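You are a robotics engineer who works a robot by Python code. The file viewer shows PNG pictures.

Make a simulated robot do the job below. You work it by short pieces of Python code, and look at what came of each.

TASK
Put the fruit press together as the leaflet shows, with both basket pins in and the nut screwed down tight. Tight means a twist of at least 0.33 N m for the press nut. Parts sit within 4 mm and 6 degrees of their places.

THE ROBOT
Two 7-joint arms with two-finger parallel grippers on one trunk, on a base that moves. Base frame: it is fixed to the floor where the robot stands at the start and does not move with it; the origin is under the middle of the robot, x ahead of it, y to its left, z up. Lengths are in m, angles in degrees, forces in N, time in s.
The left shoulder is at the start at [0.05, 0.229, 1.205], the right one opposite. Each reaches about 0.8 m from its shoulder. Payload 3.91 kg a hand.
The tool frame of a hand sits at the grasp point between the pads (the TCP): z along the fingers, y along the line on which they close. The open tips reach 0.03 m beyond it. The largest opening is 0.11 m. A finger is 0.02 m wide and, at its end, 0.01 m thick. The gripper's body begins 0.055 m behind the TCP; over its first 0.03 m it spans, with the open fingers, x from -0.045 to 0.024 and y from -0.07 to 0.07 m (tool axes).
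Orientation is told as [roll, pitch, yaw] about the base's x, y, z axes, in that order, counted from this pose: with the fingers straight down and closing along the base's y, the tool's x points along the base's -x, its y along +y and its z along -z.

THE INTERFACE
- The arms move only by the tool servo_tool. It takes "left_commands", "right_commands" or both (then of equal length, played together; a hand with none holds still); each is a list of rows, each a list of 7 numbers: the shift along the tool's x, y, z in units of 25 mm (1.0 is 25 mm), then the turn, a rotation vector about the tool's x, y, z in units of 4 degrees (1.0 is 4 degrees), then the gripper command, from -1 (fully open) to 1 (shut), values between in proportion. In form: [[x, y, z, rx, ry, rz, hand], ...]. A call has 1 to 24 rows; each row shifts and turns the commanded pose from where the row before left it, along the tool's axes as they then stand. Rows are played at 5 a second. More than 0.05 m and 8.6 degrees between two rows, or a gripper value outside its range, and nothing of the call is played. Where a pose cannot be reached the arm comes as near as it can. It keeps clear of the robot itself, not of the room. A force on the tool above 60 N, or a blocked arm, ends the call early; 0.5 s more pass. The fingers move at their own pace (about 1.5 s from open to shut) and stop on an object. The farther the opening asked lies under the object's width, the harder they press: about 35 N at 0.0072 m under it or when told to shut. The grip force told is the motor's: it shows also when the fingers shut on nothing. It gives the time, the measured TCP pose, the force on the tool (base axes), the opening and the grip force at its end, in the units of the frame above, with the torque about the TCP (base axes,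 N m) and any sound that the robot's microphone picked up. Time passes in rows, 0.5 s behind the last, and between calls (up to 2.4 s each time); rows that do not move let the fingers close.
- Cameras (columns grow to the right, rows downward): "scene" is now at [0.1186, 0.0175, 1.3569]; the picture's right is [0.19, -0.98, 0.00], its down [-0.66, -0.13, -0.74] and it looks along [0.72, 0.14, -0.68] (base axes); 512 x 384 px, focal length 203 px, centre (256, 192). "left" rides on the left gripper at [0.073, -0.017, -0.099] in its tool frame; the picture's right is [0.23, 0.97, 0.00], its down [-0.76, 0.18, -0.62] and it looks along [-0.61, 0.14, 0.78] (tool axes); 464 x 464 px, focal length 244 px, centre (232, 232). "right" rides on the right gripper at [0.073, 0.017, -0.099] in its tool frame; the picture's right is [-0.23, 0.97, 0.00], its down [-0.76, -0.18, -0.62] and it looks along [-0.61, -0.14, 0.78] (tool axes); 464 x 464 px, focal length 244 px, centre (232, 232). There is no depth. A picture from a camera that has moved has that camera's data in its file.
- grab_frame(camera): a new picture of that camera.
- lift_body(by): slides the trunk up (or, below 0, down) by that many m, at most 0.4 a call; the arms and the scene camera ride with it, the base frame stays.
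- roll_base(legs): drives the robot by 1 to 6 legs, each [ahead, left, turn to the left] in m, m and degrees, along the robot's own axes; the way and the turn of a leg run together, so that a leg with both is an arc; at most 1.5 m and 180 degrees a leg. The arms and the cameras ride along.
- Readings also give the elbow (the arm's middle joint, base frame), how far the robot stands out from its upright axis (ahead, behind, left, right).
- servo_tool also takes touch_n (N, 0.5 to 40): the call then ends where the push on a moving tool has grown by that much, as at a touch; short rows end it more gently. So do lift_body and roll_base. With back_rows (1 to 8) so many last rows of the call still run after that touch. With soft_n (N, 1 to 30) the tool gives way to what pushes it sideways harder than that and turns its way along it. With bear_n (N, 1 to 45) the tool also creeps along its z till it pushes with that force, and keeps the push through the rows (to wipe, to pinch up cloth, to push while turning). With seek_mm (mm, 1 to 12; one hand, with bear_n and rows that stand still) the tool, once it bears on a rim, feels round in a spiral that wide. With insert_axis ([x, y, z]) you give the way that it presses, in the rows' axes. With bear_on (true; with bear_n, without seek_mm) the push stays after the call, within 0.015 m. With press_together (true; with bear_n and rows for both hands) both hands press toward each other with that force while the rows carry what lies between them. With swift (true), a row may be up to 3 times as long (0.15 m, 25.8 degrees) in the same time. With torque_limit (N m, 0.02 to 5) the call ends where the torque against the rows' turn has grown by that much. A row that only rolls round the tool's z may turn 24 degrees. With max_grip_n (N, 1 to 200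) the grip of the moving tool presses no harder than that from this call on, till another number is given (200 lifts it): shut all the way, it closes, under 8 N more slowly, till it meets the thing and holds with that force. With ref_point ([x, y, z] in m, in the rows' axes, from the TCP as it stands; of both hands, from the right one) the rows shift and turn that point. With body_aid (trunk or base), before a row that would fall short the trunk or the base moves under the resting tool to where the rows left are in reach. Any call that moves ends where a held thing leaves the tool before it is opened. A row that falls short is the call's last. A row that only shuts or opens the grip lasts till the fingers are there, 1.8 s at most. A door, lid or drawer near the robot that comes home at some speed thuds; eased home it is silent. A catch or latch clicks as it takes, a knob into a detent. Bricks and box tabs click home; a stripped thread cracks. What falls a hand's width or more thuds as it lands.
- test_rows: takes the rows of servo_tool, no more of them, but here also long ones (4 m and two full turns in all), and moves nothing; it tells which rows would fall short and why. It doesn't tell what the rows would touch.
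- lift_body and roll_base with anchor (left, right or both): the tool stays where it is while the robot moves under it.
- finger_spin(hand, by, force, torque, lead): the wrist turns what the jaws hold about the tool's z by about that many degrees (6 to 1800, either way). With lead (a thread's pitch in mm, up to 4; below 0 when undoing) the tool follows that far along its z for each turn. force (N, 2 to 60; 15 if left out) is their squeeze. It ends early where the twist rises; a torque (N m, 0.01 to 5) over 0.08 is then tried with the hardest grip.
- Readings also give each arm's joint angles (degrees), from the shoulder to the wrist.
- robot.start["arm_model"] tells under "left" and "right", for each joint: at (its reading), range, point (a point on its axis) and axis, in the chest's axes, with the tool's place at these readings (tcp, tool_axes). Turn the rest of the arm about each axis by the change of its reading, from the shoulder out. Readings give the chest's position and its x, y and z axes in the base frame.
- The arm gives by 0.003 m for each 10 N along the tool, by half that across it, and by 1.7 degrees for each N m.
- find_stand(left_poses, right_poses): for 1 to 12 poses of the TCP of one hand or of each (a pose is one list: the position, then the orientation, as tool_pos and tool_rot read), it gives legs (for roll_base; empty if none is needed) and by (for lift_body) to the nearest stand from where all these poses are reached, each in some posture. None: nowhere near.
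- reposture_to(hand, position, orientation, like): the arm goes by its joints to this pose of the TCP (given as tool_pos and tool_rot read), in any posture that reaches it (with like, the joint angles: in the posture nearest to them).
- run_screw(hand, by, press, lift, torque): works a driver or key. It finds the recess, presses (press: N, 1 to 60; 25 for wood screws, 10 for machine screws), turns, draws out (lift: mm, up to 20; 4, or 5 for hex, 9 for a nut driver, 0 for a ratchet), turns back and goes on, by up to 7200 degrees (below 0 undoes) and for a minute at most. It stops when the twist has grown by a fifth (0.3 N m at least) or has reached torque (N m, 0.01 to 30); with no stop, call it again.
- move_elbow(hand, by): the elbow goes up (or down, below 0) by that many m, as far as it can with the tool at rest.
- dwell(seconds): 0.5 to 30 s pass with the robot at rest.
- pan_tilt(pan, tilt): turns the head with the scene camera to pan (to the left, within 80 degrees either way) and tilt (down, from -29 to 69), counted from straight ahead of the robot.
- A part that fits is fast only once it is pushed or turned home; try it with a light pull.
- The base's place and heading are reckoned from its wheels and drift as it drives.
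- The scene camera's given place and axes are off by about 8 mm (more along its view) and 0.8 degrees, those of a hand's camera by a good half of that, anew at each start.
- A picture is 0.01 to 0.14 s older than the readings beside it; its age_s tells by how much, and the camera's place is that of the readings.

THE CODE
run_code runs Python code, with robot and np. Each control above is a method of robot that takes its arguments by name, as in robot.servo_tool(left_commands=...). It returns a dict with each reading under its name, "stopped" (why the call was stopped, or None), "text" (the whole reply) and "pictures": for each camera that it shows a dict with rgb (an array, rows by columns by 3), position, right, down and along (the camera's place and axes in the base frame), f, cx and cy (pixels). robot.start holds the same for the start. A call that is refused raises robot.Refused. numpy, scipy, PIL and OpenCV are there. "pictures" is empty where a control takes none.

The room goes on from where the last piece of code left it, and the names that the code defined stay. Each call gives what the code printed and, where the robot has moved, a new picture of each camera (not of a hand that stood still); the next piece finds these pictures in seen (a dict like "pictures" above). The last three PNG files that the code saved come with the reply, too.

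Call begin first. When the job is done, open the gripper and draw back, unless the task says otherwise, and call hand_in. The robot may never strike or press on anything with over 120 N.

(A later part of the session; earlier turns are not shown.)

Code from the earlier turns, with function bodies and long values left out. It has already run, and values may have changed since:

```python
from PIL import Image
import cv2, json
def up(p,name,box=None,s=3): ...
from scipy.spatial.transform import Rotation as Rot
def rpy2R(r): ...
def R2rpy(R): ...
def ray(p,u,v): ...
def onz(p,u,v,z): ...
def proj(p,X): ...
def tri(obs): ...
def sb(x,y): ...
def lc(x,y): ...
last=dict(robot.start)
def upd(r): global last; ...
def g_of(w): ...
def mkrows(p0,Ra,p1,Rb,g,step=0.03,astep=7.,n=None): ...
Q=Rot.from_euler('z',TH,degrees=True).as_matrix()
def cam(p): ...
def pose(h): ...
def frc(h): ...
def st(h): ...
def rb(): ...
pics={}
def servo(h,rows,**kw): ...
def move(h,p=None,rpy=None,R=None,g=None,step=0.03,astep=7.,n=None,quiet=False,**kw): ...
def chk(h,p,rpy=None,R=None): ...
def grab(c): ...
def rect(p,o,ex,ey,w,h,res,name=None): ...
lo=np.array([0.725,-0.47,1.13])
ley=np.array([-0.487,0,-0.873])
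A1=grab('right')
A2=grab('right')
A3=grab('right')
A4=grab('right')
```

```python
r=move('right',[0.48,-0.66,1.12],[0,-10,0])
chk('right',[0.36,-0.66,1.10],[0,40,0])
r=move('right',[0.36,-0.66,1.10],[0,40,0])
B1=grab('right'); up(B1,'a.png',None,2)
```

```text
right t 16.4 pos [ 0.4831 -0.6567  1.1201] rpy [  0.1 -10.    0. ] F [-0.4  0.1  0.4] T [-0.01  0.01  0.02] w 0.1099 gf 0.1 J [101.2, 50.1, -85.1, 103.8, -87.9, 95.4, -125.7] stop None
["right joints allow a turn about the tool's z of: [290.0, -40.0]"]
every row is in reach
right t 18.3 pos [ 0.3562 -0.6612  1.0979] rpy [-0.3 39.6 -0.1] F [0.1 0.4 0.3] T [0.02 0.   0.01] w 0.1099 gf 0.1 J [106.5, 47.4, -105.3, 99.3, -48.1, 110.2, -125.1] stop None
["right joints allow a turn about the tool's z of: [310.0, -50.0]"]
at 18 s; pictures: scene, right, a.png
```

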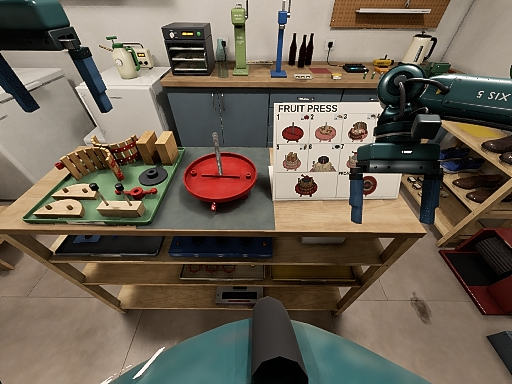

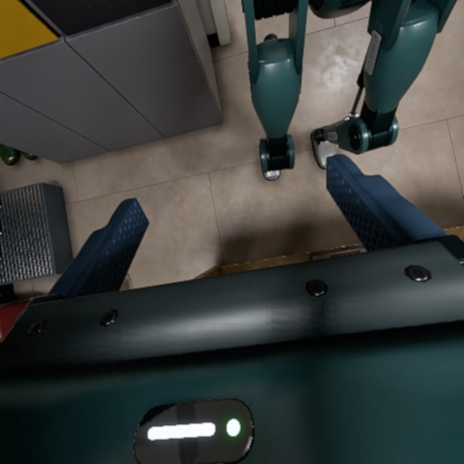

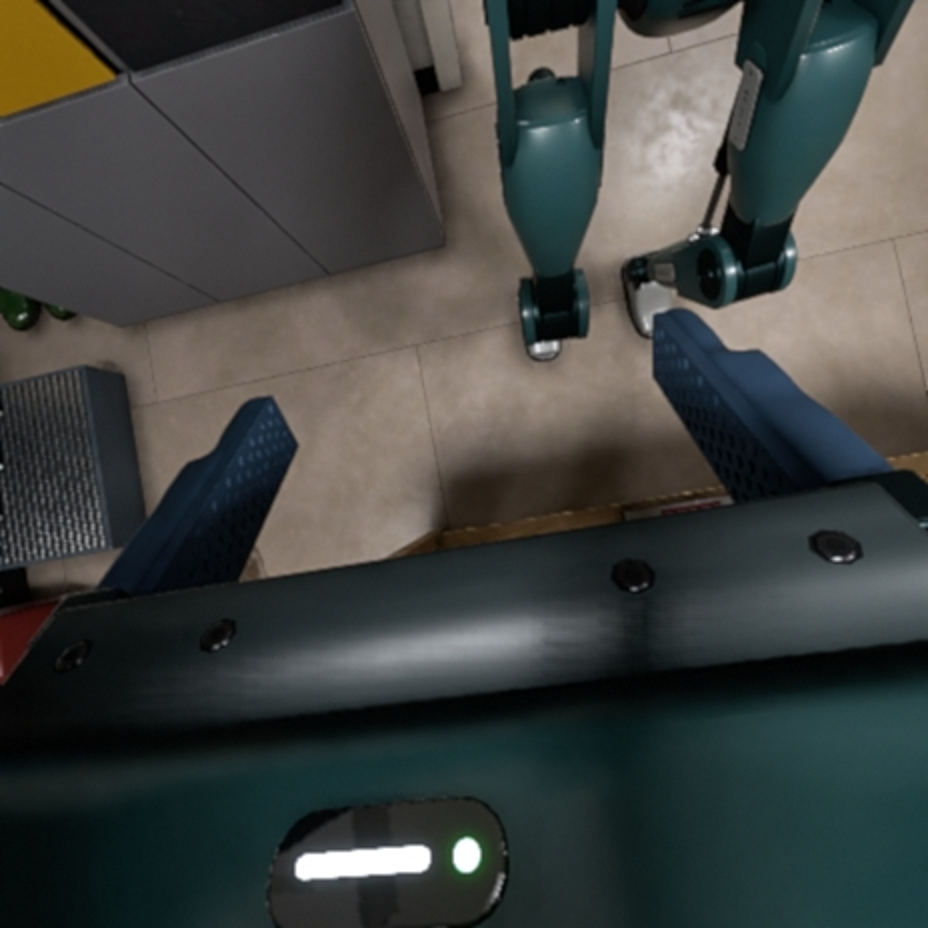

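```python
print('toe',onz(B1,272,180,0.0),onz(B1,325,168,0.0))
for z in(0.3,0.4,0.5): print('knee',onz(B1,275,80,z),onz(B1,400,60,z))
print('table foot',onz(B1,221,266,0.0),onz(B1,221,266,0.15))
print('cabinet',onz(B1,222,123,0))
S2=grab('scene')
for z in(1.2,1.25,1.3):print(onz(S2,268,297,z),onz(S2,256,319,z))
rb()
```

```text
toe [ 0.1064 -0.5851  0.    ] [ 0.1016 -0.3295  0.    ]
knee [-0.1962 -0.5235  0.3   ] [-0.1503 -0.0975  0.3   ]
knee [-0.1355 -0.5367  0.4   ] [-0.0945 -0.157   0.4   ]
knee [-0.0748 -0.5499  0.5   ] [-0.0388 -0.2164  0.5   ]
table foot [ 0.4853 -0.9132  0.    ] [ 0.4703 -0.8803  0.15  ]
cabinet [-0.2329 -0.7807  0.    ]
[ 0.1705 -0.4442  1.2   ] [ 0.1568 -0.4358  1.2   ]
[ 0.1545 -0.4416  1.25  ] [ 0.1453 -0.4359  1.25  ]
[ 0.1385 -0.439   1.3   ] [ 0.1337 -0.4361  1.3   ]
robot [ 0.0019 -0.4406  0.    ] 0.3000000000000007 chest [ 0.0025 -0.4376  1.2062] [-0.425, 0.078] [0.532, 0.295, 0.501, 0.513]
at 18 s; pictures: none, as the robot has not moved
```

```python
r=move('right',[0.30,-0.80,1.05],[25,60,0])
B2=grab('right'); up(B2,'a.png',None,2)
```

```text
right t 20.0 pos [ 0.3022 -0.8035  1.0462] rpy [26.2 60.3  0.7] F [-0.2  0.3 -0.7] T [-0.02  0.01  0.02] w 0.1099 gf 0.0 J [108.6, 69.8, -127.7, 90.0, -37.6, 115.6, -145.5] stop None
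["right joints allow a turn about the tool's z of: [320.0, -20.0]"]
at 20 s; pictures: scene, right, a.png
```

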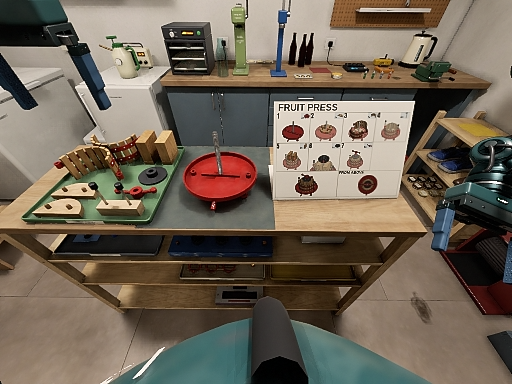

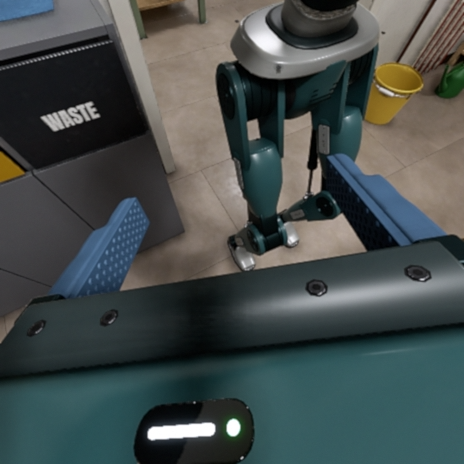

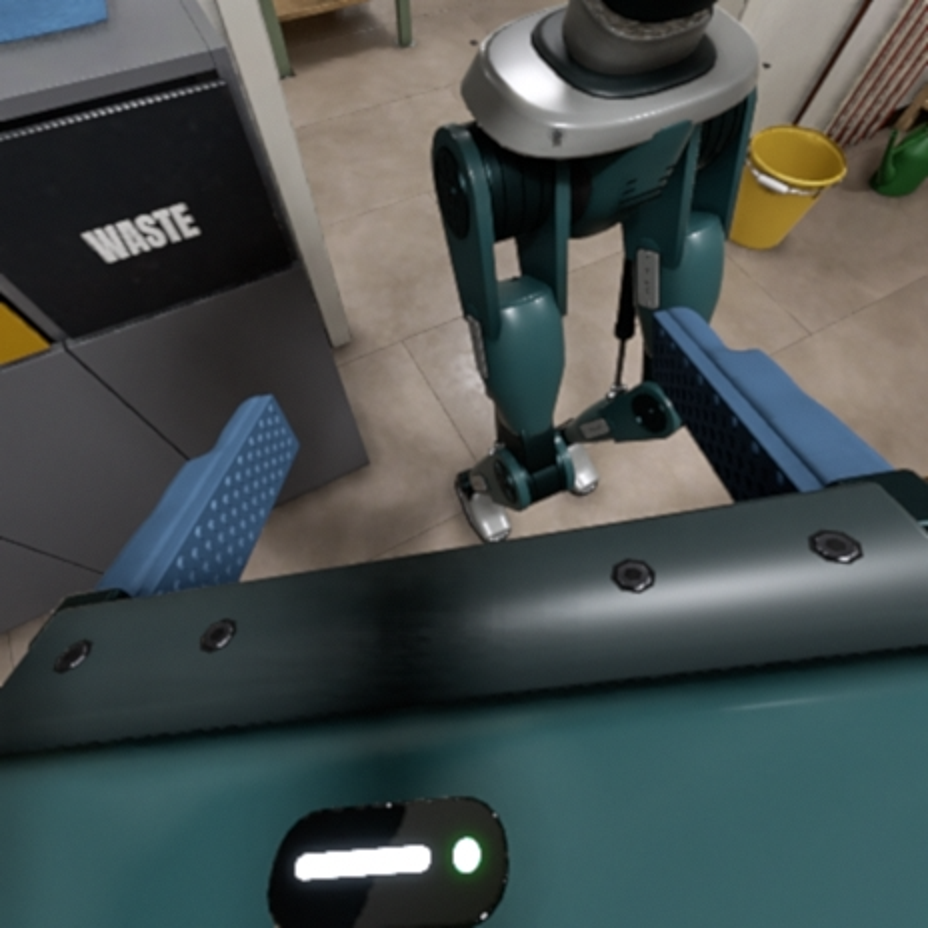

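```python
print('knee',tri([(B1,277,166),(B2,274,247)]))
print('toe',tri([(B1,272,179),(B2,249,270)]))
r=move('right',[0.36,-0.66,1.12],[0,20,0])
r=move('right',[0.36,-0.66,1.22],[0,0,0])
```

```text
knee (array([ 0.1765, -0.5879,  0.4895]), [[0.2, 1.7], [-0.7, -1.5]])
toe (array([ 0.102 , -0.5843,  0.0014]), [[0.0, 0.1], [-0.0, -0.1]])
right t 21.9 pos [ 0.3575 -0.6576  1.1207] rpy [-0.5 19.8  0.3] F [-0.1 -0.4 -0.2] T [-0.01 -0.02 -0.01] w 0.1099 gf 0.0 J [124.5, 50.3, -115.0, 110.9, -53.3, 96.8, -124.6] stop None
["right joints allow a turn about the tool's z of: [310.0, -50.0]"]
right t 23.2 pos [ 0.3604 -0.6569  1.2196] rpy [ 0.3  0.  -0.2] F [-0.3 -0.7  0.2] T [0.   0.   0.03] w 0.1099 gf 0.0 J [139.0, 53.3, -108.3, 113.6, -55.2, 98.9, -120.9] stop None
["right joints allow a turn about the tool's z of: [310.0, -50.0]"]
at 23 s; pictures: scene, right
```

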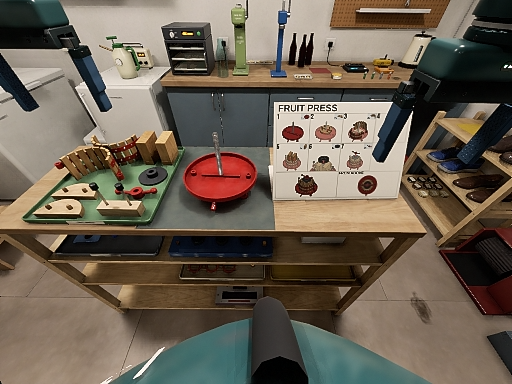

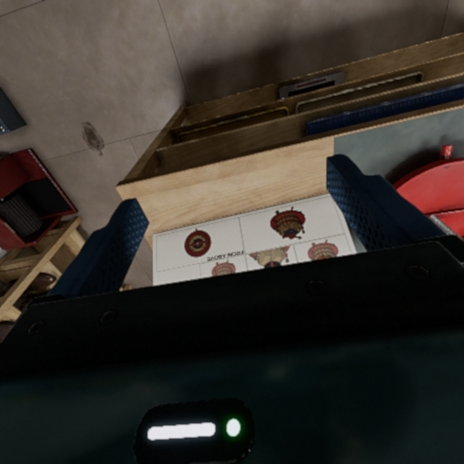

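```python
r=upd(robot.roll_base(legs=[[0,0.215,-0.3],[0.195,0,0]])); print(r['stopped']); rb()
r=upd(robot.pan_tilt(pan=5,tilt=50))
r=upd(robot.dwell(seconds=1.0)); rb(); st('left'); st('right')
```

```text
stopped in leg 2: the robot was blocked (the scanner: something stands in the base's way); the commanded pose is now the measured one
robot [ 0.1651 -0.2304  0.    ] -1.0 chest [ 0.1681 -0.2298  1.2041] [-0.425, 0.078] [0.494, 0.295, 0.5, 0.534]
robot [ 0.1651 -0.2304  0.    ] -1.0 chest [ 0.1681 -0.2298  1.2041] [-0.425, 0.078] [0.494, 0.295, 0.5, 0.534]
left t 33.4 pos [0.6203 0.0737 1.2479] rpy [ 0.   0.  -0.8] F [ 0.3  0.3 -0.5] T [ 0.03 -0.04 -0.03] w 0.11 gf 0.0 J [-27.1, 138.1, 38.8, 87.5, 131.4, -92.6, 26.0] stop None
right t 33.4 pos [ 0.5191 -0.4575  1.2193] rpy [ 0.3  0.2 -1.3] F [-0.8  0.3 -0.5] T [ 0.02 -0.01  0.  ] w 0.1099 gf 0.1 J [138.9, 53.3, -108.3, 113.6, -55.3, 98.8, -121.0] stop None
at 33 s; pictures: scene, right, left
```

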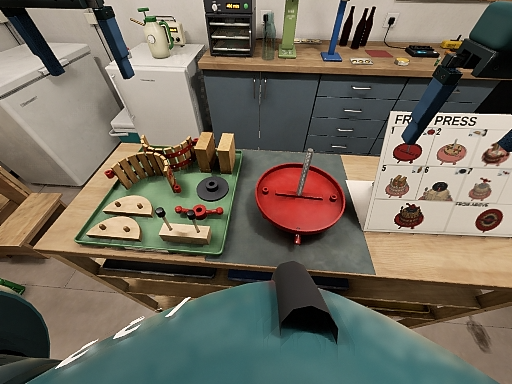

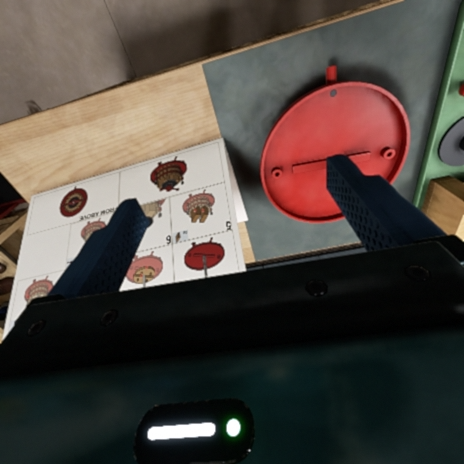

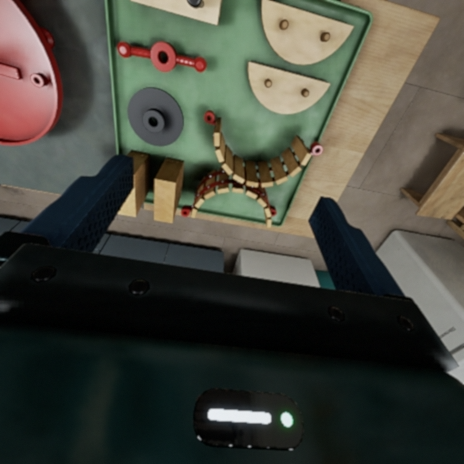

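```python
from scipy.optimize import least_squares, minimize
AM=robot.start['arm_model']
def chest():
    return Q.T@np.array(last['chest position']), Q.T@np.array(last['chest axes']).T
def fk(h,q,full=False):
    m=AM[h]; R=np.eye(3); t=np.zeros(3); pts=[]
    for i in range(7):
        a=np.array(m['axis'][i]); a=a/np.linalg.norm(a); c=np.array(m['point'][i])
        pts.append(R@c+t)
        Ri=Rot.from_rotvec(a*np.radians(q[i]-m['at'][i])).as_matrix()
        t=t+R@(c-Ri@c); R=R@Ri
    p=R@np.array(m['tcp'])+t; Rt=R@np.array(m['tool_axes']).T
    cp,cR=chest()
    if full: return cp+cR@p,cR@Rt,[cp+cR@x for x in pts]
    return cp+cR@p,cR@Rt
for h in('left','right'):
    p,R=fk(h,last[h+'_joint angles']); print(p,R2rpy(R),pose(h)[0])
def ik(h,p,R,q0,wm=0.002):
    rg=np.array(AM[h]['range']); mid=rg.mean(1); half=(rg[:,1]-rg[:,0])/2
    def f(q):
        a,b=fk(h,q)
        return np.r_[(a-p),0.1*Rot.from_matrix(b@R.T).as_rotvec(),wm*((q-mid)/half)**3]
    s=least_squares(f,np.clip(q0,rg[:,0]+1,rg[:,1]-1),bounds=(rg[:,0],rg[:,1]),max_nfev=60)
    e=f(s.x); return s.x,np.linalg.norm(e[:3]),np.degrees(np.linalg.norm(e[3:6])*10)
qn=np.array([90,40,-80,95,-85,90,-120.])
for h in('left','right'):
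  for p,rpy in [([.52,.17,.92],[0,0,0]),([.62,-.315,.94],[0,-25,0]),([.66,-.315,1.1],[0,0,0]),([.78,.15,.98],[0,0,0]),([.70,-.315,.94],[0,20,0]),([.74,-.315,.98],[0,0,0])]:
    q,e,ea=ik(h,np.array(p),rpy2R(rpy),qn); print(h,p,rpy,np.round(q),round(e,4),round(ea,1),fk(h,q,True)[2][3])
```

```text
[0.6202 0.0743 1.2471] [ 0.0182 -0.0728 -0.6129] [0.6203 0.0737 1.2479]
[ 0.5202 -0.4572  1.2191] [ 0.2482  0.0591 -1.2875] [ 0.5191 -0.4575  1.2193]
left [0.52, 0.17, 0.92] [0, 0, 0] [  52.   86.  -69.  116. -100.   76. -148.] 0.0 0.0 [0.2622 0.3058 1.1839]
left [0.62, -0.315, 0.94] [0, -25, 0] [  89.   -0. -106.   91. -117.   76.  -81.] 0.0 0.0 [ 0.5303 -0.0262  1.1956]
left [0.66, -0.315, 1.1] [0, 0, 0] [ 106.   -5.  -99.   61.  -71.   89. -115.] 0.0 0.0 [ 0.5159 -0.0511  1.2874]
left [0.78, 0.15, 0.98] [0, 0, 0] [  87.   38.  -92.   45.  -89.   86. -172.] 0.0002 0.4 [0.4798 0.1696 1.1906]
left [0.7, -0.315, 0.94] [0, 20, 0] [  81.  -23.  -90.   12.  -84.   94. -144.] 0.005 5.5 [ 0.4935 -0.1442  1.1623]
left [0.74, -0.315, 0.98] [0, 0, 0] [  87.  -20.  -92.   21.  -90.   87. -138.] 0.0002 0.2 [ 0.5036 -0.1289  1.1872]
right [0.52, 0.17, 0.92] [0, 0, 0] [  62.  -23.  -90.   64. -121.   44.  -92.] 0.0618 44.9 [ 0.4624 -0.3228  1.0745]
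right [0.62, -0.315, 0.94] [0, -25, 0] [  88.   30. -106.  114. -124.   74.  -89.] 0.0 0.0 [ 0.4914 -0.6012  1.1909]
right [0.66, -0.315, 1.1] [0, 0, 0] [ 109.   23. -102.   85.  -72.   87. -120.] 0.0 0.0 [ 0.4923 -0.5645  1.2974]
right [0.78, 0.15, 0.98] [0, 0, 0] [  77.  -23.  -90.   39. -108.   30. -114.] 0.1043 54.4 [ 0.487  -0.3231  1.14  ]
right [0.7, -0.315, 0.94] [0, 20, 0] [  85.    8. -101.   47.  -73.   94. -142.] 0.0 0.0 [ 0.5236 -0.485   1.1761]
right [0.74, -0.315, 0.98] [0, 0, 0] [  91.   14.  -99.   61.  -85.   83. -133.] 0.0 0.0 [ 0.5205 -0.5174  1.2057]
at 33 s; pictures: none, as the robot has not moved
```

```python
def repost(h,p,rpy=None,R=None,like=None):
    R=rpy2R(rpy) if R is None else R
    kw={} if like is None else dict(like=[float(x) for x in like])
    r=upd(robot.reposture_to(hand=h,position=[float(x) for x in Q@np.array(p)],orientation=[float(x) for x in R2rpy(Q@R)],**kw)); st(h); return r
q,e,ea=ik('left',np.array([.56,.12,1.22]),rpy2R([0,0,0]),qn); print(q,e,ea)
try:
    r=repost('left',[.56,.12,1.22],[0,0,0],like=q)
except robot.Refused as ex: print('refused',ex)
```

```text
[ 131.0981   67.1283 -102.1688  102.0275  -68.509   111.7303 -141.9429] 1.576400786215471e-05 0.021568545550813865
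left t 39.0 pos [0.5601 0.1211 1.2198] rpy [0.1 0.  0.1] F [ 0.3 -0.7 -0.6] T [ 0.01 -0.    0.01] w 0.11 gf 0.2 J [129.2, 67.1, -99.7, 101.7, -69.1, 112.7, -141.7] stop None
at 39 s; pictures: scene, left
```

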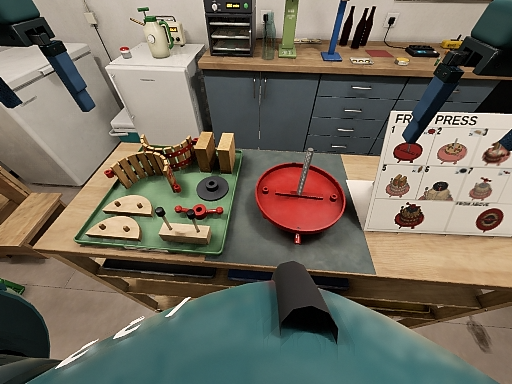

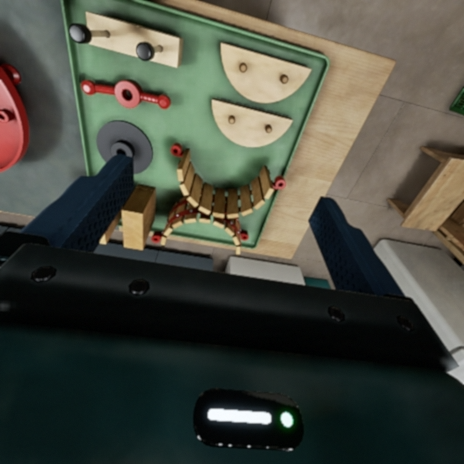

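```python
CAMN={'left':(np.array([0.073,-0.017,-0.099])),'right':np.array([0.073,0.017,-0.099])}
shots=[]
def shot(h,tag=''):
    upd(robot.dwell(seconds=0.5))
    r=robot.grab_frame(camera=h); c=cam(r['pictures'][h])
    p,R=pose(h); c['tp']=p;c['tR']=R;c['h']=h;c['tag']=tag;c['w']=last[h+'_width']
    shots.append(c); return c
Lposes=[([.50,.17,1.10],[0,0,0]),([.50,.02,1.10],[0,0,0]),([.62,.15,1.10],[0,0,0]),([.62,0.0,1.10],[0,0,0]),([.72,.10,1.10],[0,0,0]),([.66,.22,1.10],[0,15,-40]),([.62,.16,1.10],[0,10,-85]),([.60,.02,1.12],[0,10,-85]),([.58,.04,1.12],[0,25,-20]),([.55,-.08,1.12],[0,10,25])]
for p,rpy in Lposes:
    q,e,ea=ik('left',np.array(p),rpy2R(rpy),qn); print(p,rpy,np.round(q),round(e,4),round(ea,1))
```

```text
[0.5, 0.17, 1.1] [0, 0, 0] [  72.   90.  -55.  120.  -81.  105. -148.] 0.0 0.0
[0.5, 0.02, 1.1] [0, 0, 0] [ 113.   68.  -96.  130.  -74.   96. -117.] 0.0 0.0
[0.62, 0.15, 1.1] [0, 0, 0] [ 109.   68.  -99.   96.  -82.   98. -151.] 0.0 0.0
[0.62, 0.0, 1.1] [0, 0, 0] [ 111.   51. -102.  103.  -76.   92. -128.] 0.0 0.0
[0.72, 0.1, 1.1] [0, 0, 0] [ 106.   47. -101.   72.  -80.   94. -155.] 0.0 0.0
[0.66, 0.22, 1.1] [0, 15, -40] [ 123.   58. -125.   88.  -90.   95. -172.] 0.015 28.9
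[0.62, 0.16, 1.1] [0, 10, -85] [ 142.   53. -147.  120. -105.   82. -172.] 0.0243 46.9
[0.6, 0.02, 1.12] [0, 10, -85] [ 103.   49.  -88.  114.  -90.  112. -172.] 0.0191 31.1
[0.58, 0.04, 1.12] [0, 25, -20] [ 118.   46. -114.   94.  -61.  109. -155.] 0.0 0.0
[0.55, -0.08, 1.12] [0, 10, 25] [ 115.   44. -101.  111.  -61.   90.  -90.] 0.0 0.0
at 39 s; pictures: none, as the robot has not moved
```

```python
Lposes=[([.50,.17,1.10],[0,0,0]),([.50,.02,1.10],[0,0,0]),([.62,0.0,1.10],[0,0,0]),([.62,.15,1.10],[0,0,0]),([.72,.10,1.10],[0,0,0]),([.66,.02,1.10],[0,0,45]),([.64,.05,1.10],[0,0,90]),([.70,.10,1.10],[0,0,150]),([.60,.0,1.10],[0,0,180]),([.55,-.06,1.12],[0,0,90]),([.58,.04,1.12],[0,20,10])]
for p,rpy in Lposes:
    r=move('left',p,rpy,quiet=True)
    c=shot('left','tray'); st('left')
    if r['stopped']: break
def sheet(cs,name,cols=3,s=1.0,crop=(0,0,464,300)):
    ims=[np.array(Image.fromarray(c['rgb']).crop(crop).resize((int((crop[2]-crop[0])*s),int((crop[3]-crop[1])*s)),Image.BICUBIC)) for c in cs]
    while len(ims)%cols: ims.append(ims[0]*0)
    Image.fromarray(np.vstack([np.hstack(ims[i:i+cols]) for i in range(0,len(ims),cols)])).save(name)
sheet(shots,'a.png')
```

```text
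left t 41.0 pos [0.5014 0.1665 1.1025] rpy [0.  0.  0.1] F [ 0.5 -0.3  0.6] T [ 0.   -0.02  0.01] w 0.11 gf 0.1 J [122.2, 89.0, -104.9, 120.2, -80.8, 104.6, -146.9] stop None
left t 42.9 pos [0.4984 0.0234 1.0975] rpy [-0.2  0.  -0.4] F [-0.6  1.3 -0.1] T [-0.01 -0.03 -0.01] w 0.11 gf 0.0 J [122.7, 68.3, -107.5, 130.7, -72.5, 92.2, -118.8] stop None
left t 44.8 pos [ 0.6206 -0.0001  1.0995] rpy [-0.1 -0.1  0.1] F [-0.3 -0.4 -0.1] T [-0.01  0.   -0.05] w 0.11 gf 0.1 J [114.9, 50.4, -106.9, 103.5, -74.2, 88.9, -128.6] stop None
left t 46.9 pos [0.6203 0.1503 1.1004] rpy [ 0.3  0.  -0.1] F [ 0.7  0.5 -0.2] T [-0.04  0.01 -0.01] w 0.11 gf 0.1 J [116.9, 67.4, -108.5, 96.5, -79.5, 95.5, -151.4] stop None
left t 48.7 pos [0.7178 0.1007 1.0996] rpy [-0.3  0.2  0.1] F [-0.1  0.5  0.3] T [0.03 0.01 0.04] w 0.11 gf 0.2 J [110.6, 46.4, -108.9, 72.3, -75.2, 91.0, -155.6] stop None
left t 51.0 pos [0.6606 0.0185 1.1013] rpy [ 0.  -0.5 45. ] F [-0.6  0.3  0. ] T [-0.01  0.   -0.01] w 0.11 gf 0.0 J [116.0, 46.9, -111.1, 93.2, -73.1, 87.7, -91.6] stop None
left t 53.2 pos [0.639  0.0503 1.1   ] rpy [ 0.3 -0.1 89.9] F [-0.4 -0.1  0.5] T [ 0.01 -0.    0.02] w 0.11 gf 0.1 J [119.4, 53.3, -114.7, 97.9, -73.0, 87.6, -49.0] stop None
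left t 56.1 pos [0.7007 0.1006 1.0983] rpy [  0.5   0.1 150. ] F [-0.5  0.1 -0.2] T [0.01 0.03 0.02] w 0.11 gf 0.0 J [118.3, 47.7, -119.8, 78.3, -69.7, 86.2, -4.5] stop None
left t 58.1 pos [ 0.602  -0.0009  1.1015] rpy [  -0.2    0.2 -179.8] F [ 0.5 -0.4  0.3] T [ 0.01 -0.02 -0.02] w 0.11 gf 0.0 J [127.5, 49.3, -121.6, 108.2, -68.3, 81.5, 51.5] stop None
left t 61.5 pos [ 0.5517 -0.0605  1.1186] rpy [ 0.1 -0.1 90. ] F [ 0.1 -0.1 -0.3] T [-0.01 -0.01 -0.02] w 0.11 gf 0.1 J [122.6, 46.6, -108.2, 117.5, -67.7, 85.8, -22.8] stop None
left t 64.7 pos [0.5771 0.0403 1.1199] rpy [-0.2 19.8  9.7] F [-0.9  0.4  0.6] T [-0.02 -0.01 -0.01] w 0.11 gf 0.1 J [112.1, 54.6, -102.9, 96.9, -60.6, 105.6, -125.5] stop None
at 65 s; pictures: scene, left, a.png
```

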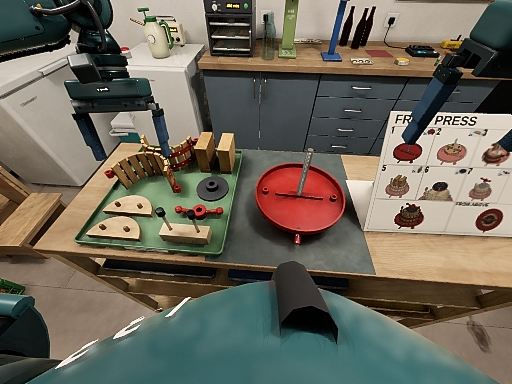

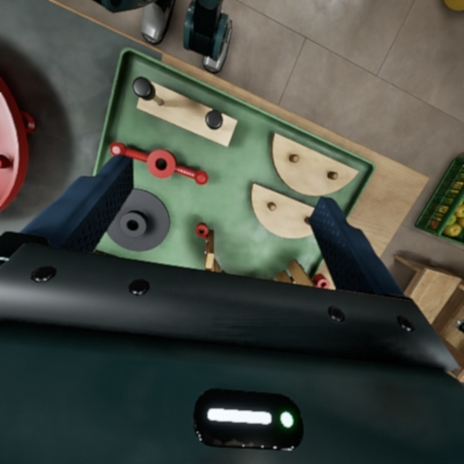

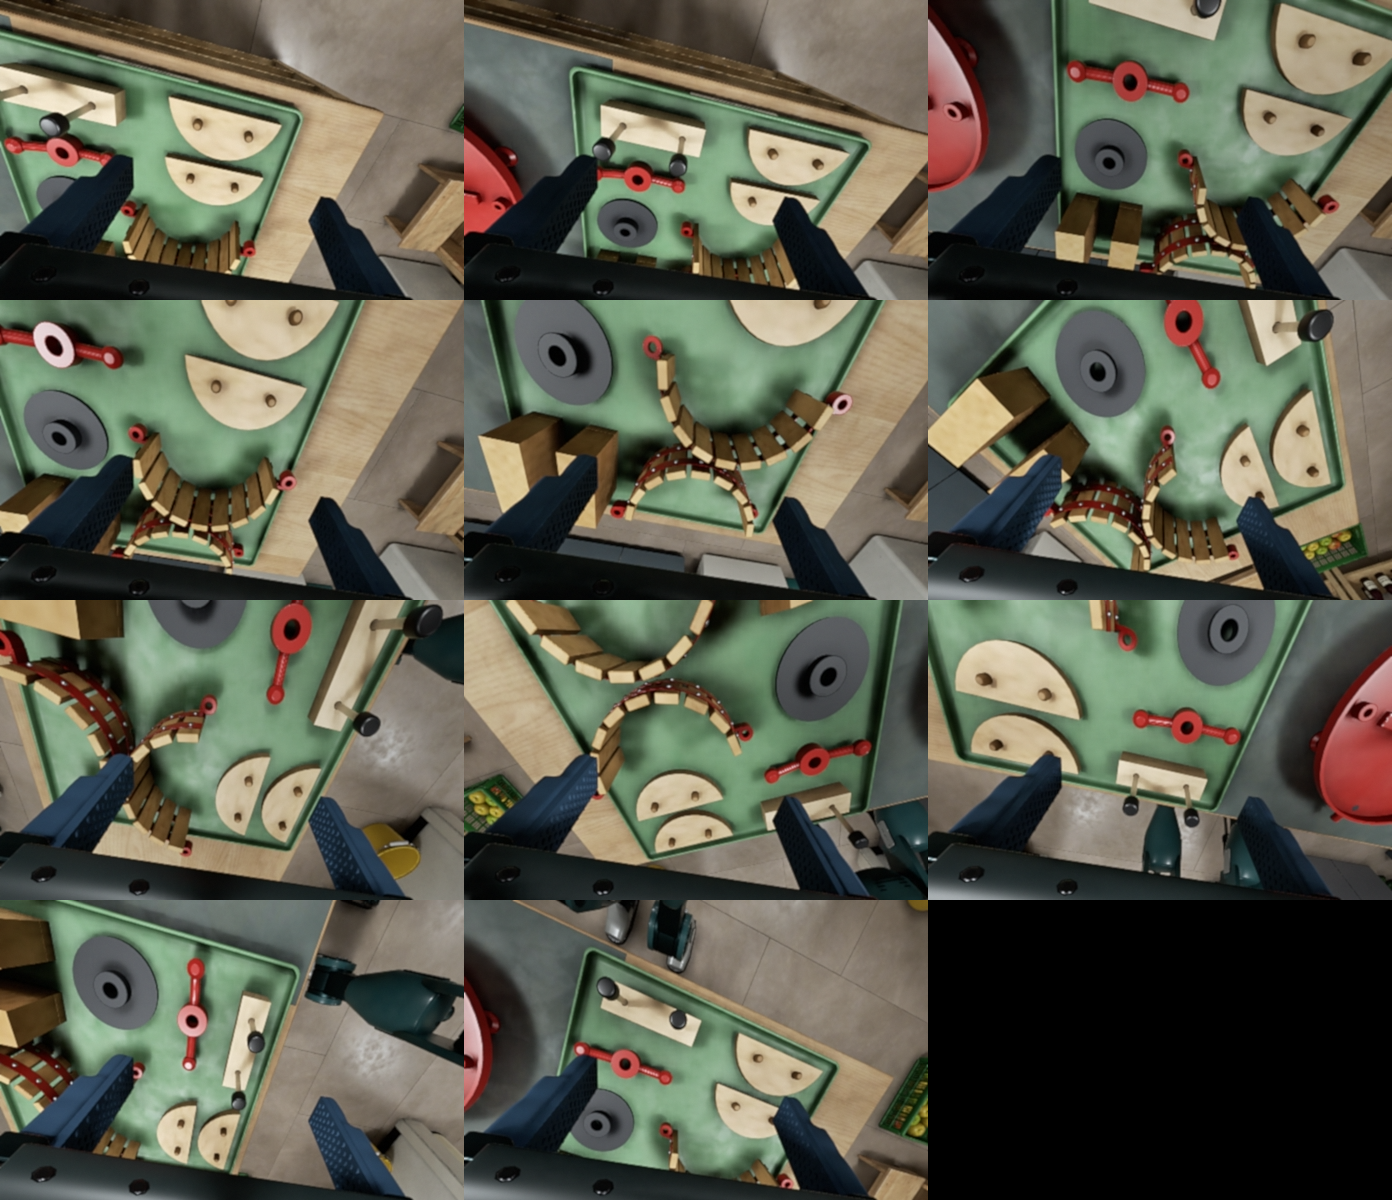

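```python
obs={'nut':{0:(63,151),1:(173,177),2:(202,82),3:(54,45),5:(256,21),6:(292,29),7:(351,162),8:(259,126),9:(193,121),10:(161,164)},
'plate':{1:(160,232),2:(181,163),3:(59,138),4:(92,55),5:(169,71),7:(365,76),8:(301,29),9:(110,90),10:(132,225)},
'b1R':{0:(169,96),1:(284,129),5:(386,90),6:(320,169),10:(273,133)},
'b1L':{0:(281,125),1:(386,156),5:(391,187),6:(285,243),8:(43,151),10:(359,171)},
'b2R':{0:(165,155),1:(266,178),2:(316,89),3:(185,55),5:(320,125),6:(270,156),7:(259,203),8:(155,118),10:(252,183)},
'b2L':{0:(263,178),2:(423,116),3:(306,86),6:(245,236),7:(173,223),8:(27,92)}}
def corr(c,d):
    B=np.stack([c['right'],c['down'],c['along']],1)
    u,_,vt=np.linalg.svd(B);B=u@vt
    q=dict(c); q['position']=c['position']+B@d[:3]; B2=B@Rot.from_rotvec(d[3:6]).as_matrix()
    q['right'],q['down'],q['along']=B2.T
    return q
names=list(obs)
X0=np.array([tri([(shots[i],*uv) for i,uv in obs[n].items()])[0] for n in names])
def f(x):
    cs=[corr(c,x[:6]) for c in shots]; out=[x[:3]/0.005,x[3:6]/0.01]
    for k,n in enumerate(names):
        for i,uv in obs[n].items(): out.append(proj(cs[i],x[6+3*k:9+3*k])-uv)
    return np.concatenate(out)
x0=np.r_[np.zeros(6),X0.ravel()]
print(np.std(f(x0)))
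s=least_squares(f,x0,loss='soft_l1',x_scale=0.001); print(np.std(s.fun),s.x[:3]*1000,np.degrees(s.x[3:6]))
for k,n in enumerate(names): print(n,s.x[6+3*k:9+3*k],X0[k])
DC={'left':s.x[:6].copy(),'right':np.zeros(6)}
def cc(c): return corr(c,DC[c['h']])
def top(c,z,x0,x1,y0,y1,res=0.0004,name=None,grid=0.02):
    im=rect(cc(c),[x1,y1,z],[0,-1,0],[-1,0,0],y1-y0,x1-x0,res).copy()
    if grid:
        for x in np.arange(np.ceil(x0/grid)*grid,x1,grid):
            r=int(round((x1-x)/res)); cv2.line(im,(0,r),(12,r),(255,255,0),1); cv2.putText(im,'%.0f'%(x*1000),(13,r+4),0,0.4,(255,255,0),1)
        for y in np.arange(np.ceil(y0/grid)*grid,y1,grid):
            r=int(round((y1-y)/res)); cv2.line(im,(r,0),(r,12),(255,255,0),1); cv2.putText(im,'%.0f'%(y*1000),(r-12,24),0,0.4,(255,255,0),1)
    if name: Image.fromarray(im).save(name)
    return im
up(shots[4],'a.png',(0,0,464,270),3);up(shots[0],'b.png',(0,30,400,300),3.5);up(shots[7],'c.png',(0,0,464,270),3)
```

```text
1.9257930181449157
1.5931331166564207 [ 2.5337  4.2511 -1.1471] [-0.1635 -0.2017  0.277 ]
nut [ 0.594  -0.0375  0.8874] [ 0.5944 -0.0406  0.8777]
plate [ 0.6927 -0.0513  0.891 ] [ 0.6941 -0.0538  0.8824]
b1R [0.4981 0.0936 0.8833] [0.496  0.0909 0.8749]
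b1L [0.5001 0.2338 0.8846] [0.4989 0.2362 0.8718]
b2R [0.5728 0.0925 0.8793] [0.5707 0.0913 0.8716]
b2L [0.5714 0.2318 0.8864] [0.5704 0.2334 0.8765]
at 65 s; pictures: a.png, b.png, c.png
```

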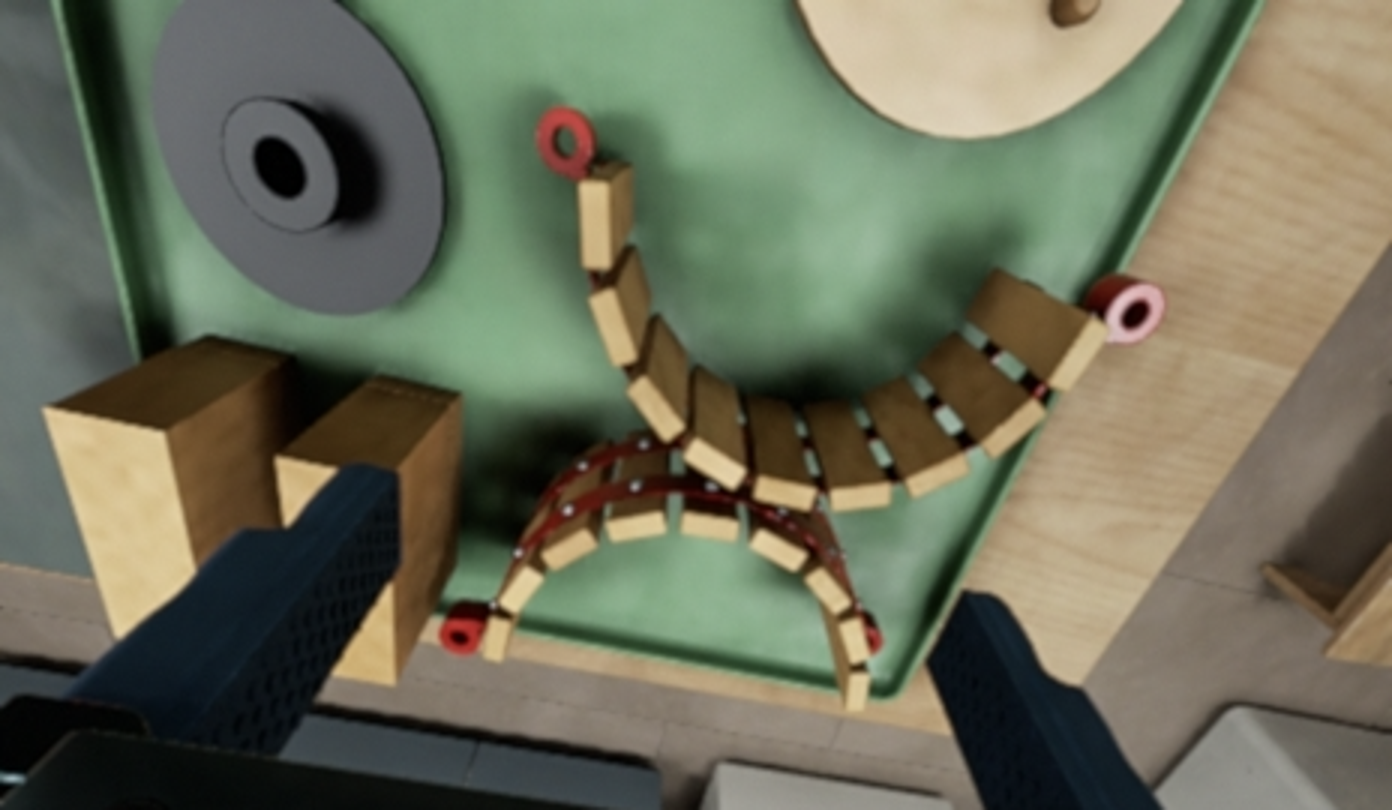

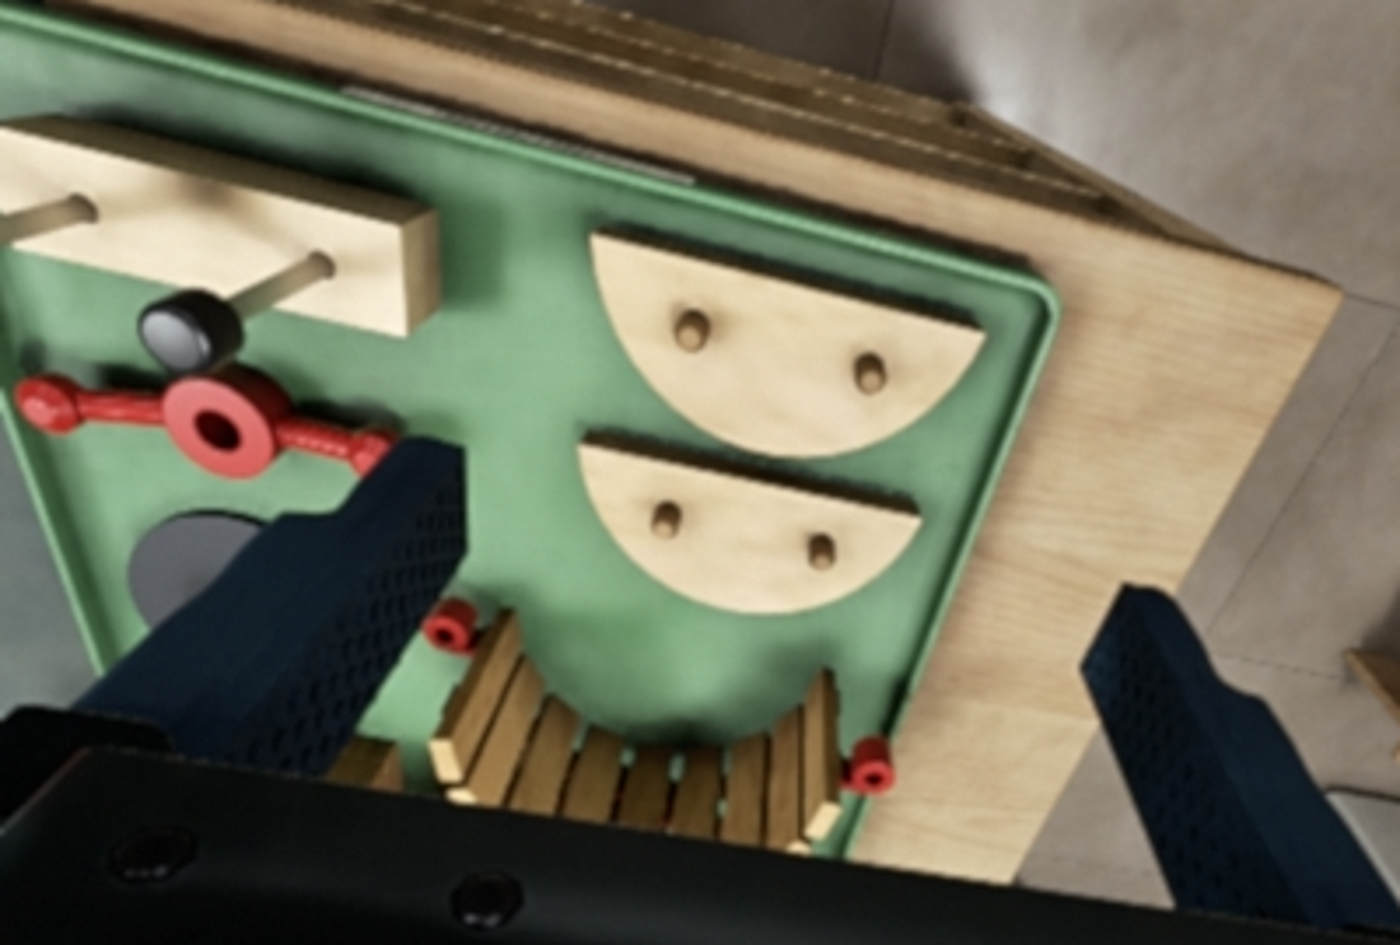

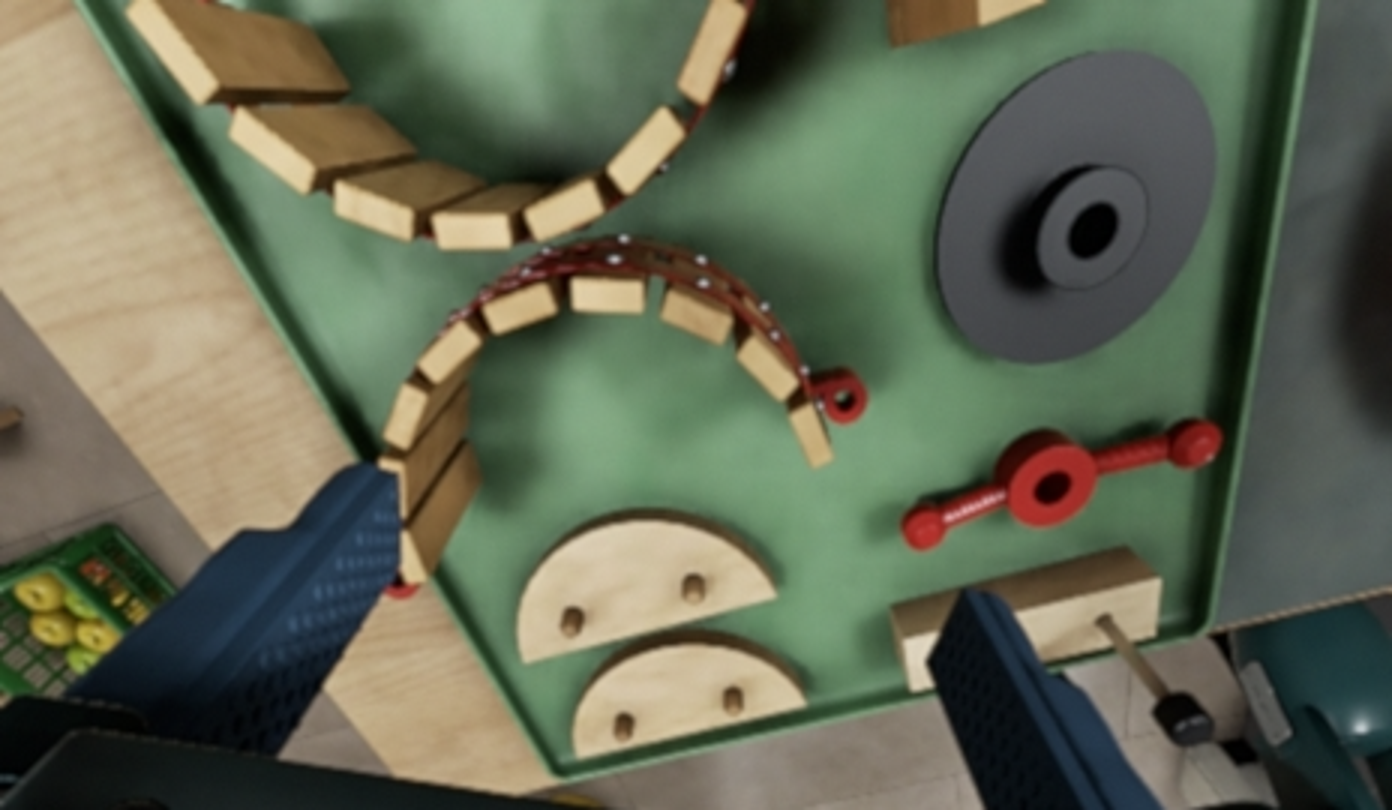

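```python
for k,n in enumerate(names): print(n,{i:np.round(proj(cc(shots[i]),s.x[6+3*k:9+3*k])-uv,1).tolist() for i,uv in obs[n].items()})
for c in shots: print(c['tR'].T@(c['position']-c['tp']),c['tR'].T@c['along'],c['age_s'])
```

```text
nut {0: [-1.2, 0.1], 1: [0.3, 1.9], 2: [-0.2, -2.5], 3: [0.8, -0.1], 5: [0.0, 0.6], 6: [-1.3, -0.4], 7: [-1.4, 0.3], 8: [0.6, 1.3], 9: [0.1, -0.4], 10: [-0.1, -0.2]}
plate {1: [0.2, 0.6], 2: [-0.8, -1.4], 3: [-0.3, 0.6], 4: [0.1, 1.0], 5: [0.5, 0.5], 7: [-1.4, 0.8], 8: [1.7, 0.2], 9: [0.7, -0.6], 10: [-0.3, 0.3]}
b1R {0: [-1.3, -0.4], 1: [1.6, 0.2], 5: [-2.4, 0.5], 6: [0.6, -0.8], 10: [1.4, -0.3]}
b1L {0: [-0.1, 0.9], 1: [0.1, -1.1], 5: [10.9, -2.5], 6: [-0.8, -0.3], 8: [-0.6, 0.1], 10: [-0.5, 1.0]}
b2R {0: [-1.0, 0.1], 1: [0.3, 3.1], 2: [0.9, -1.8], 3: [-0.1, -0.7], 5: [-0.4, -0.0], 6: [-0.8, -1.0], 7: [-0.2, -5.8], 8: [-1.3, 0.3], 10: [0.1, -0.0]}
b2L {0: [-0.6, -0.6], 2: [2.9, 0.6], 3: [1.5, 0.8], 6: [-0.3, -0.2], 7: [1.9, -0.2], 8: [0.9, -0.1]}
[ 0.0746 -0.0156 -0.099 ] [-0.6071  0.144   0.7815] 0.033
[ 0.0754 -0.0167 -0.0986] [-0.6066  0.1408  0.7823] 0.036
[ 0.0725 -0.016  -0.1004] [-0.6067  0.1427  0.782 ] 0.039
[ 0.0752 -0.0157 -0.1003] [-0.6067  0.1421  0.7823] 0.042
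[ 0.0735 -0.0165 -0.0995] [-0.6059  0.1427  0.7827] 0.045
[ 0.0733 -0.0163 -0.0999] [-0.6047  0.1425  0.7836] 0.048
[ 0.0711 -0.0148 -0.0986] [-0.6064  0.1408  0.7826] 0.035
[ 0.0723 -0.0161 -0.1003] [-0.607   0.1414  0.782 ] 0.039
[ 0.0708 -0.0187 -0.0987] [-0.6067  0.1414  0.7823] 0.025
[ 0.0724 -0.0154 -0.0989] [-0.6069  0.1407  0.7822] 0.03
[ 0.0742 -0.0164 -0.0996] [-0.6057  0.1405  0.7832] 0.052
at 65 s; pictures: none, as the robot has not moved
```

```python
ims=[]
for i in range(5):
    r=upd(robot.dwell(seconds=0.7)); p,R=pose('left')
    r2=robot.grab_frame(camera='left'); c=cam(r2['pictures']['left']); ims.append(cv2.cvtColor(c['rgb'],cv2.COLOR_RGB2GRAY).astype(np.float32)[20:230,120:330])
    print(p,R2rpy(R),c['position'],c['along'],last['chest position'],last['left_joint angles'],cv2.phaseCorrelate(ims[0],ims[-1])[0])
print(r2['text'],r2.keys())
print(fk('left',last['left_joint angles'])[0])
```

```text
[0.5771 0.0403 1.12  ] [-0.2 19.8  9.7] [0.5443 0.0184 1.2388] [ 0.2769  0.1873 -0.9424] [0.2408, -0.1508, 1.2051] [112.1, 54.6, -102.9, 96.9, -60.6, 105.6, -125.4] (0.0, 0.0)
[0.5771 0.0403 1.12  ] [-0.2 19.8  9.7] [0.5444 0.0185 1.2388] [ 0.2768  0.1872 -0.9425] [0.2408, -0.1508, 1.2051] [112.1, 54.6, -102.9, 96.9, -60.6, 105.6, -125.4] (0.0004152964741024334, 0.041520989517337625)
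[0.5771 0.0403 1.12  ] [-0.2 19.8  9.7] [0.5444 0.0185 1.2388] [ 0.2768  0.1872 -0.9425] [0.2408, -0.1508, 1.2051] [112.1, 54.6, -102.9, 96.9, -60.6, 105.6, -125.4] (0.003458589207184559, 0.030580007909520646)
[0.5771 0.0403 1.12  ] [-0.2 19.8  9.7] [0.5444 0.0185 1.2388] [ 0.2768  0.1872 -0.9425] [0.2408, -0.1508, 1.2051] [112.1, 54.6, -102.9, 96.9, -60.6, 105.6, -125.4] (0.0034421221575939853, 0.023336694971092697)
[0.5771 0.0403 1.12  ] [-0.2 19.8  9.7] [0.5444 0.0185 1.2388] [ 0.2769  0.1872 -0.9425] [0.2408, -0.1508, 1.2051] [112.1, 54.6, -102.9, 96.9, -60.6, 105.6, -125.4] (-0.014316146388111406, 0.010122963118575967)
taken dict_keys(['stopped', 'text', 'taken', 'pictures'])
[0.5769 0.0405 1.12  ]
at 68 s; pictures: scene
```

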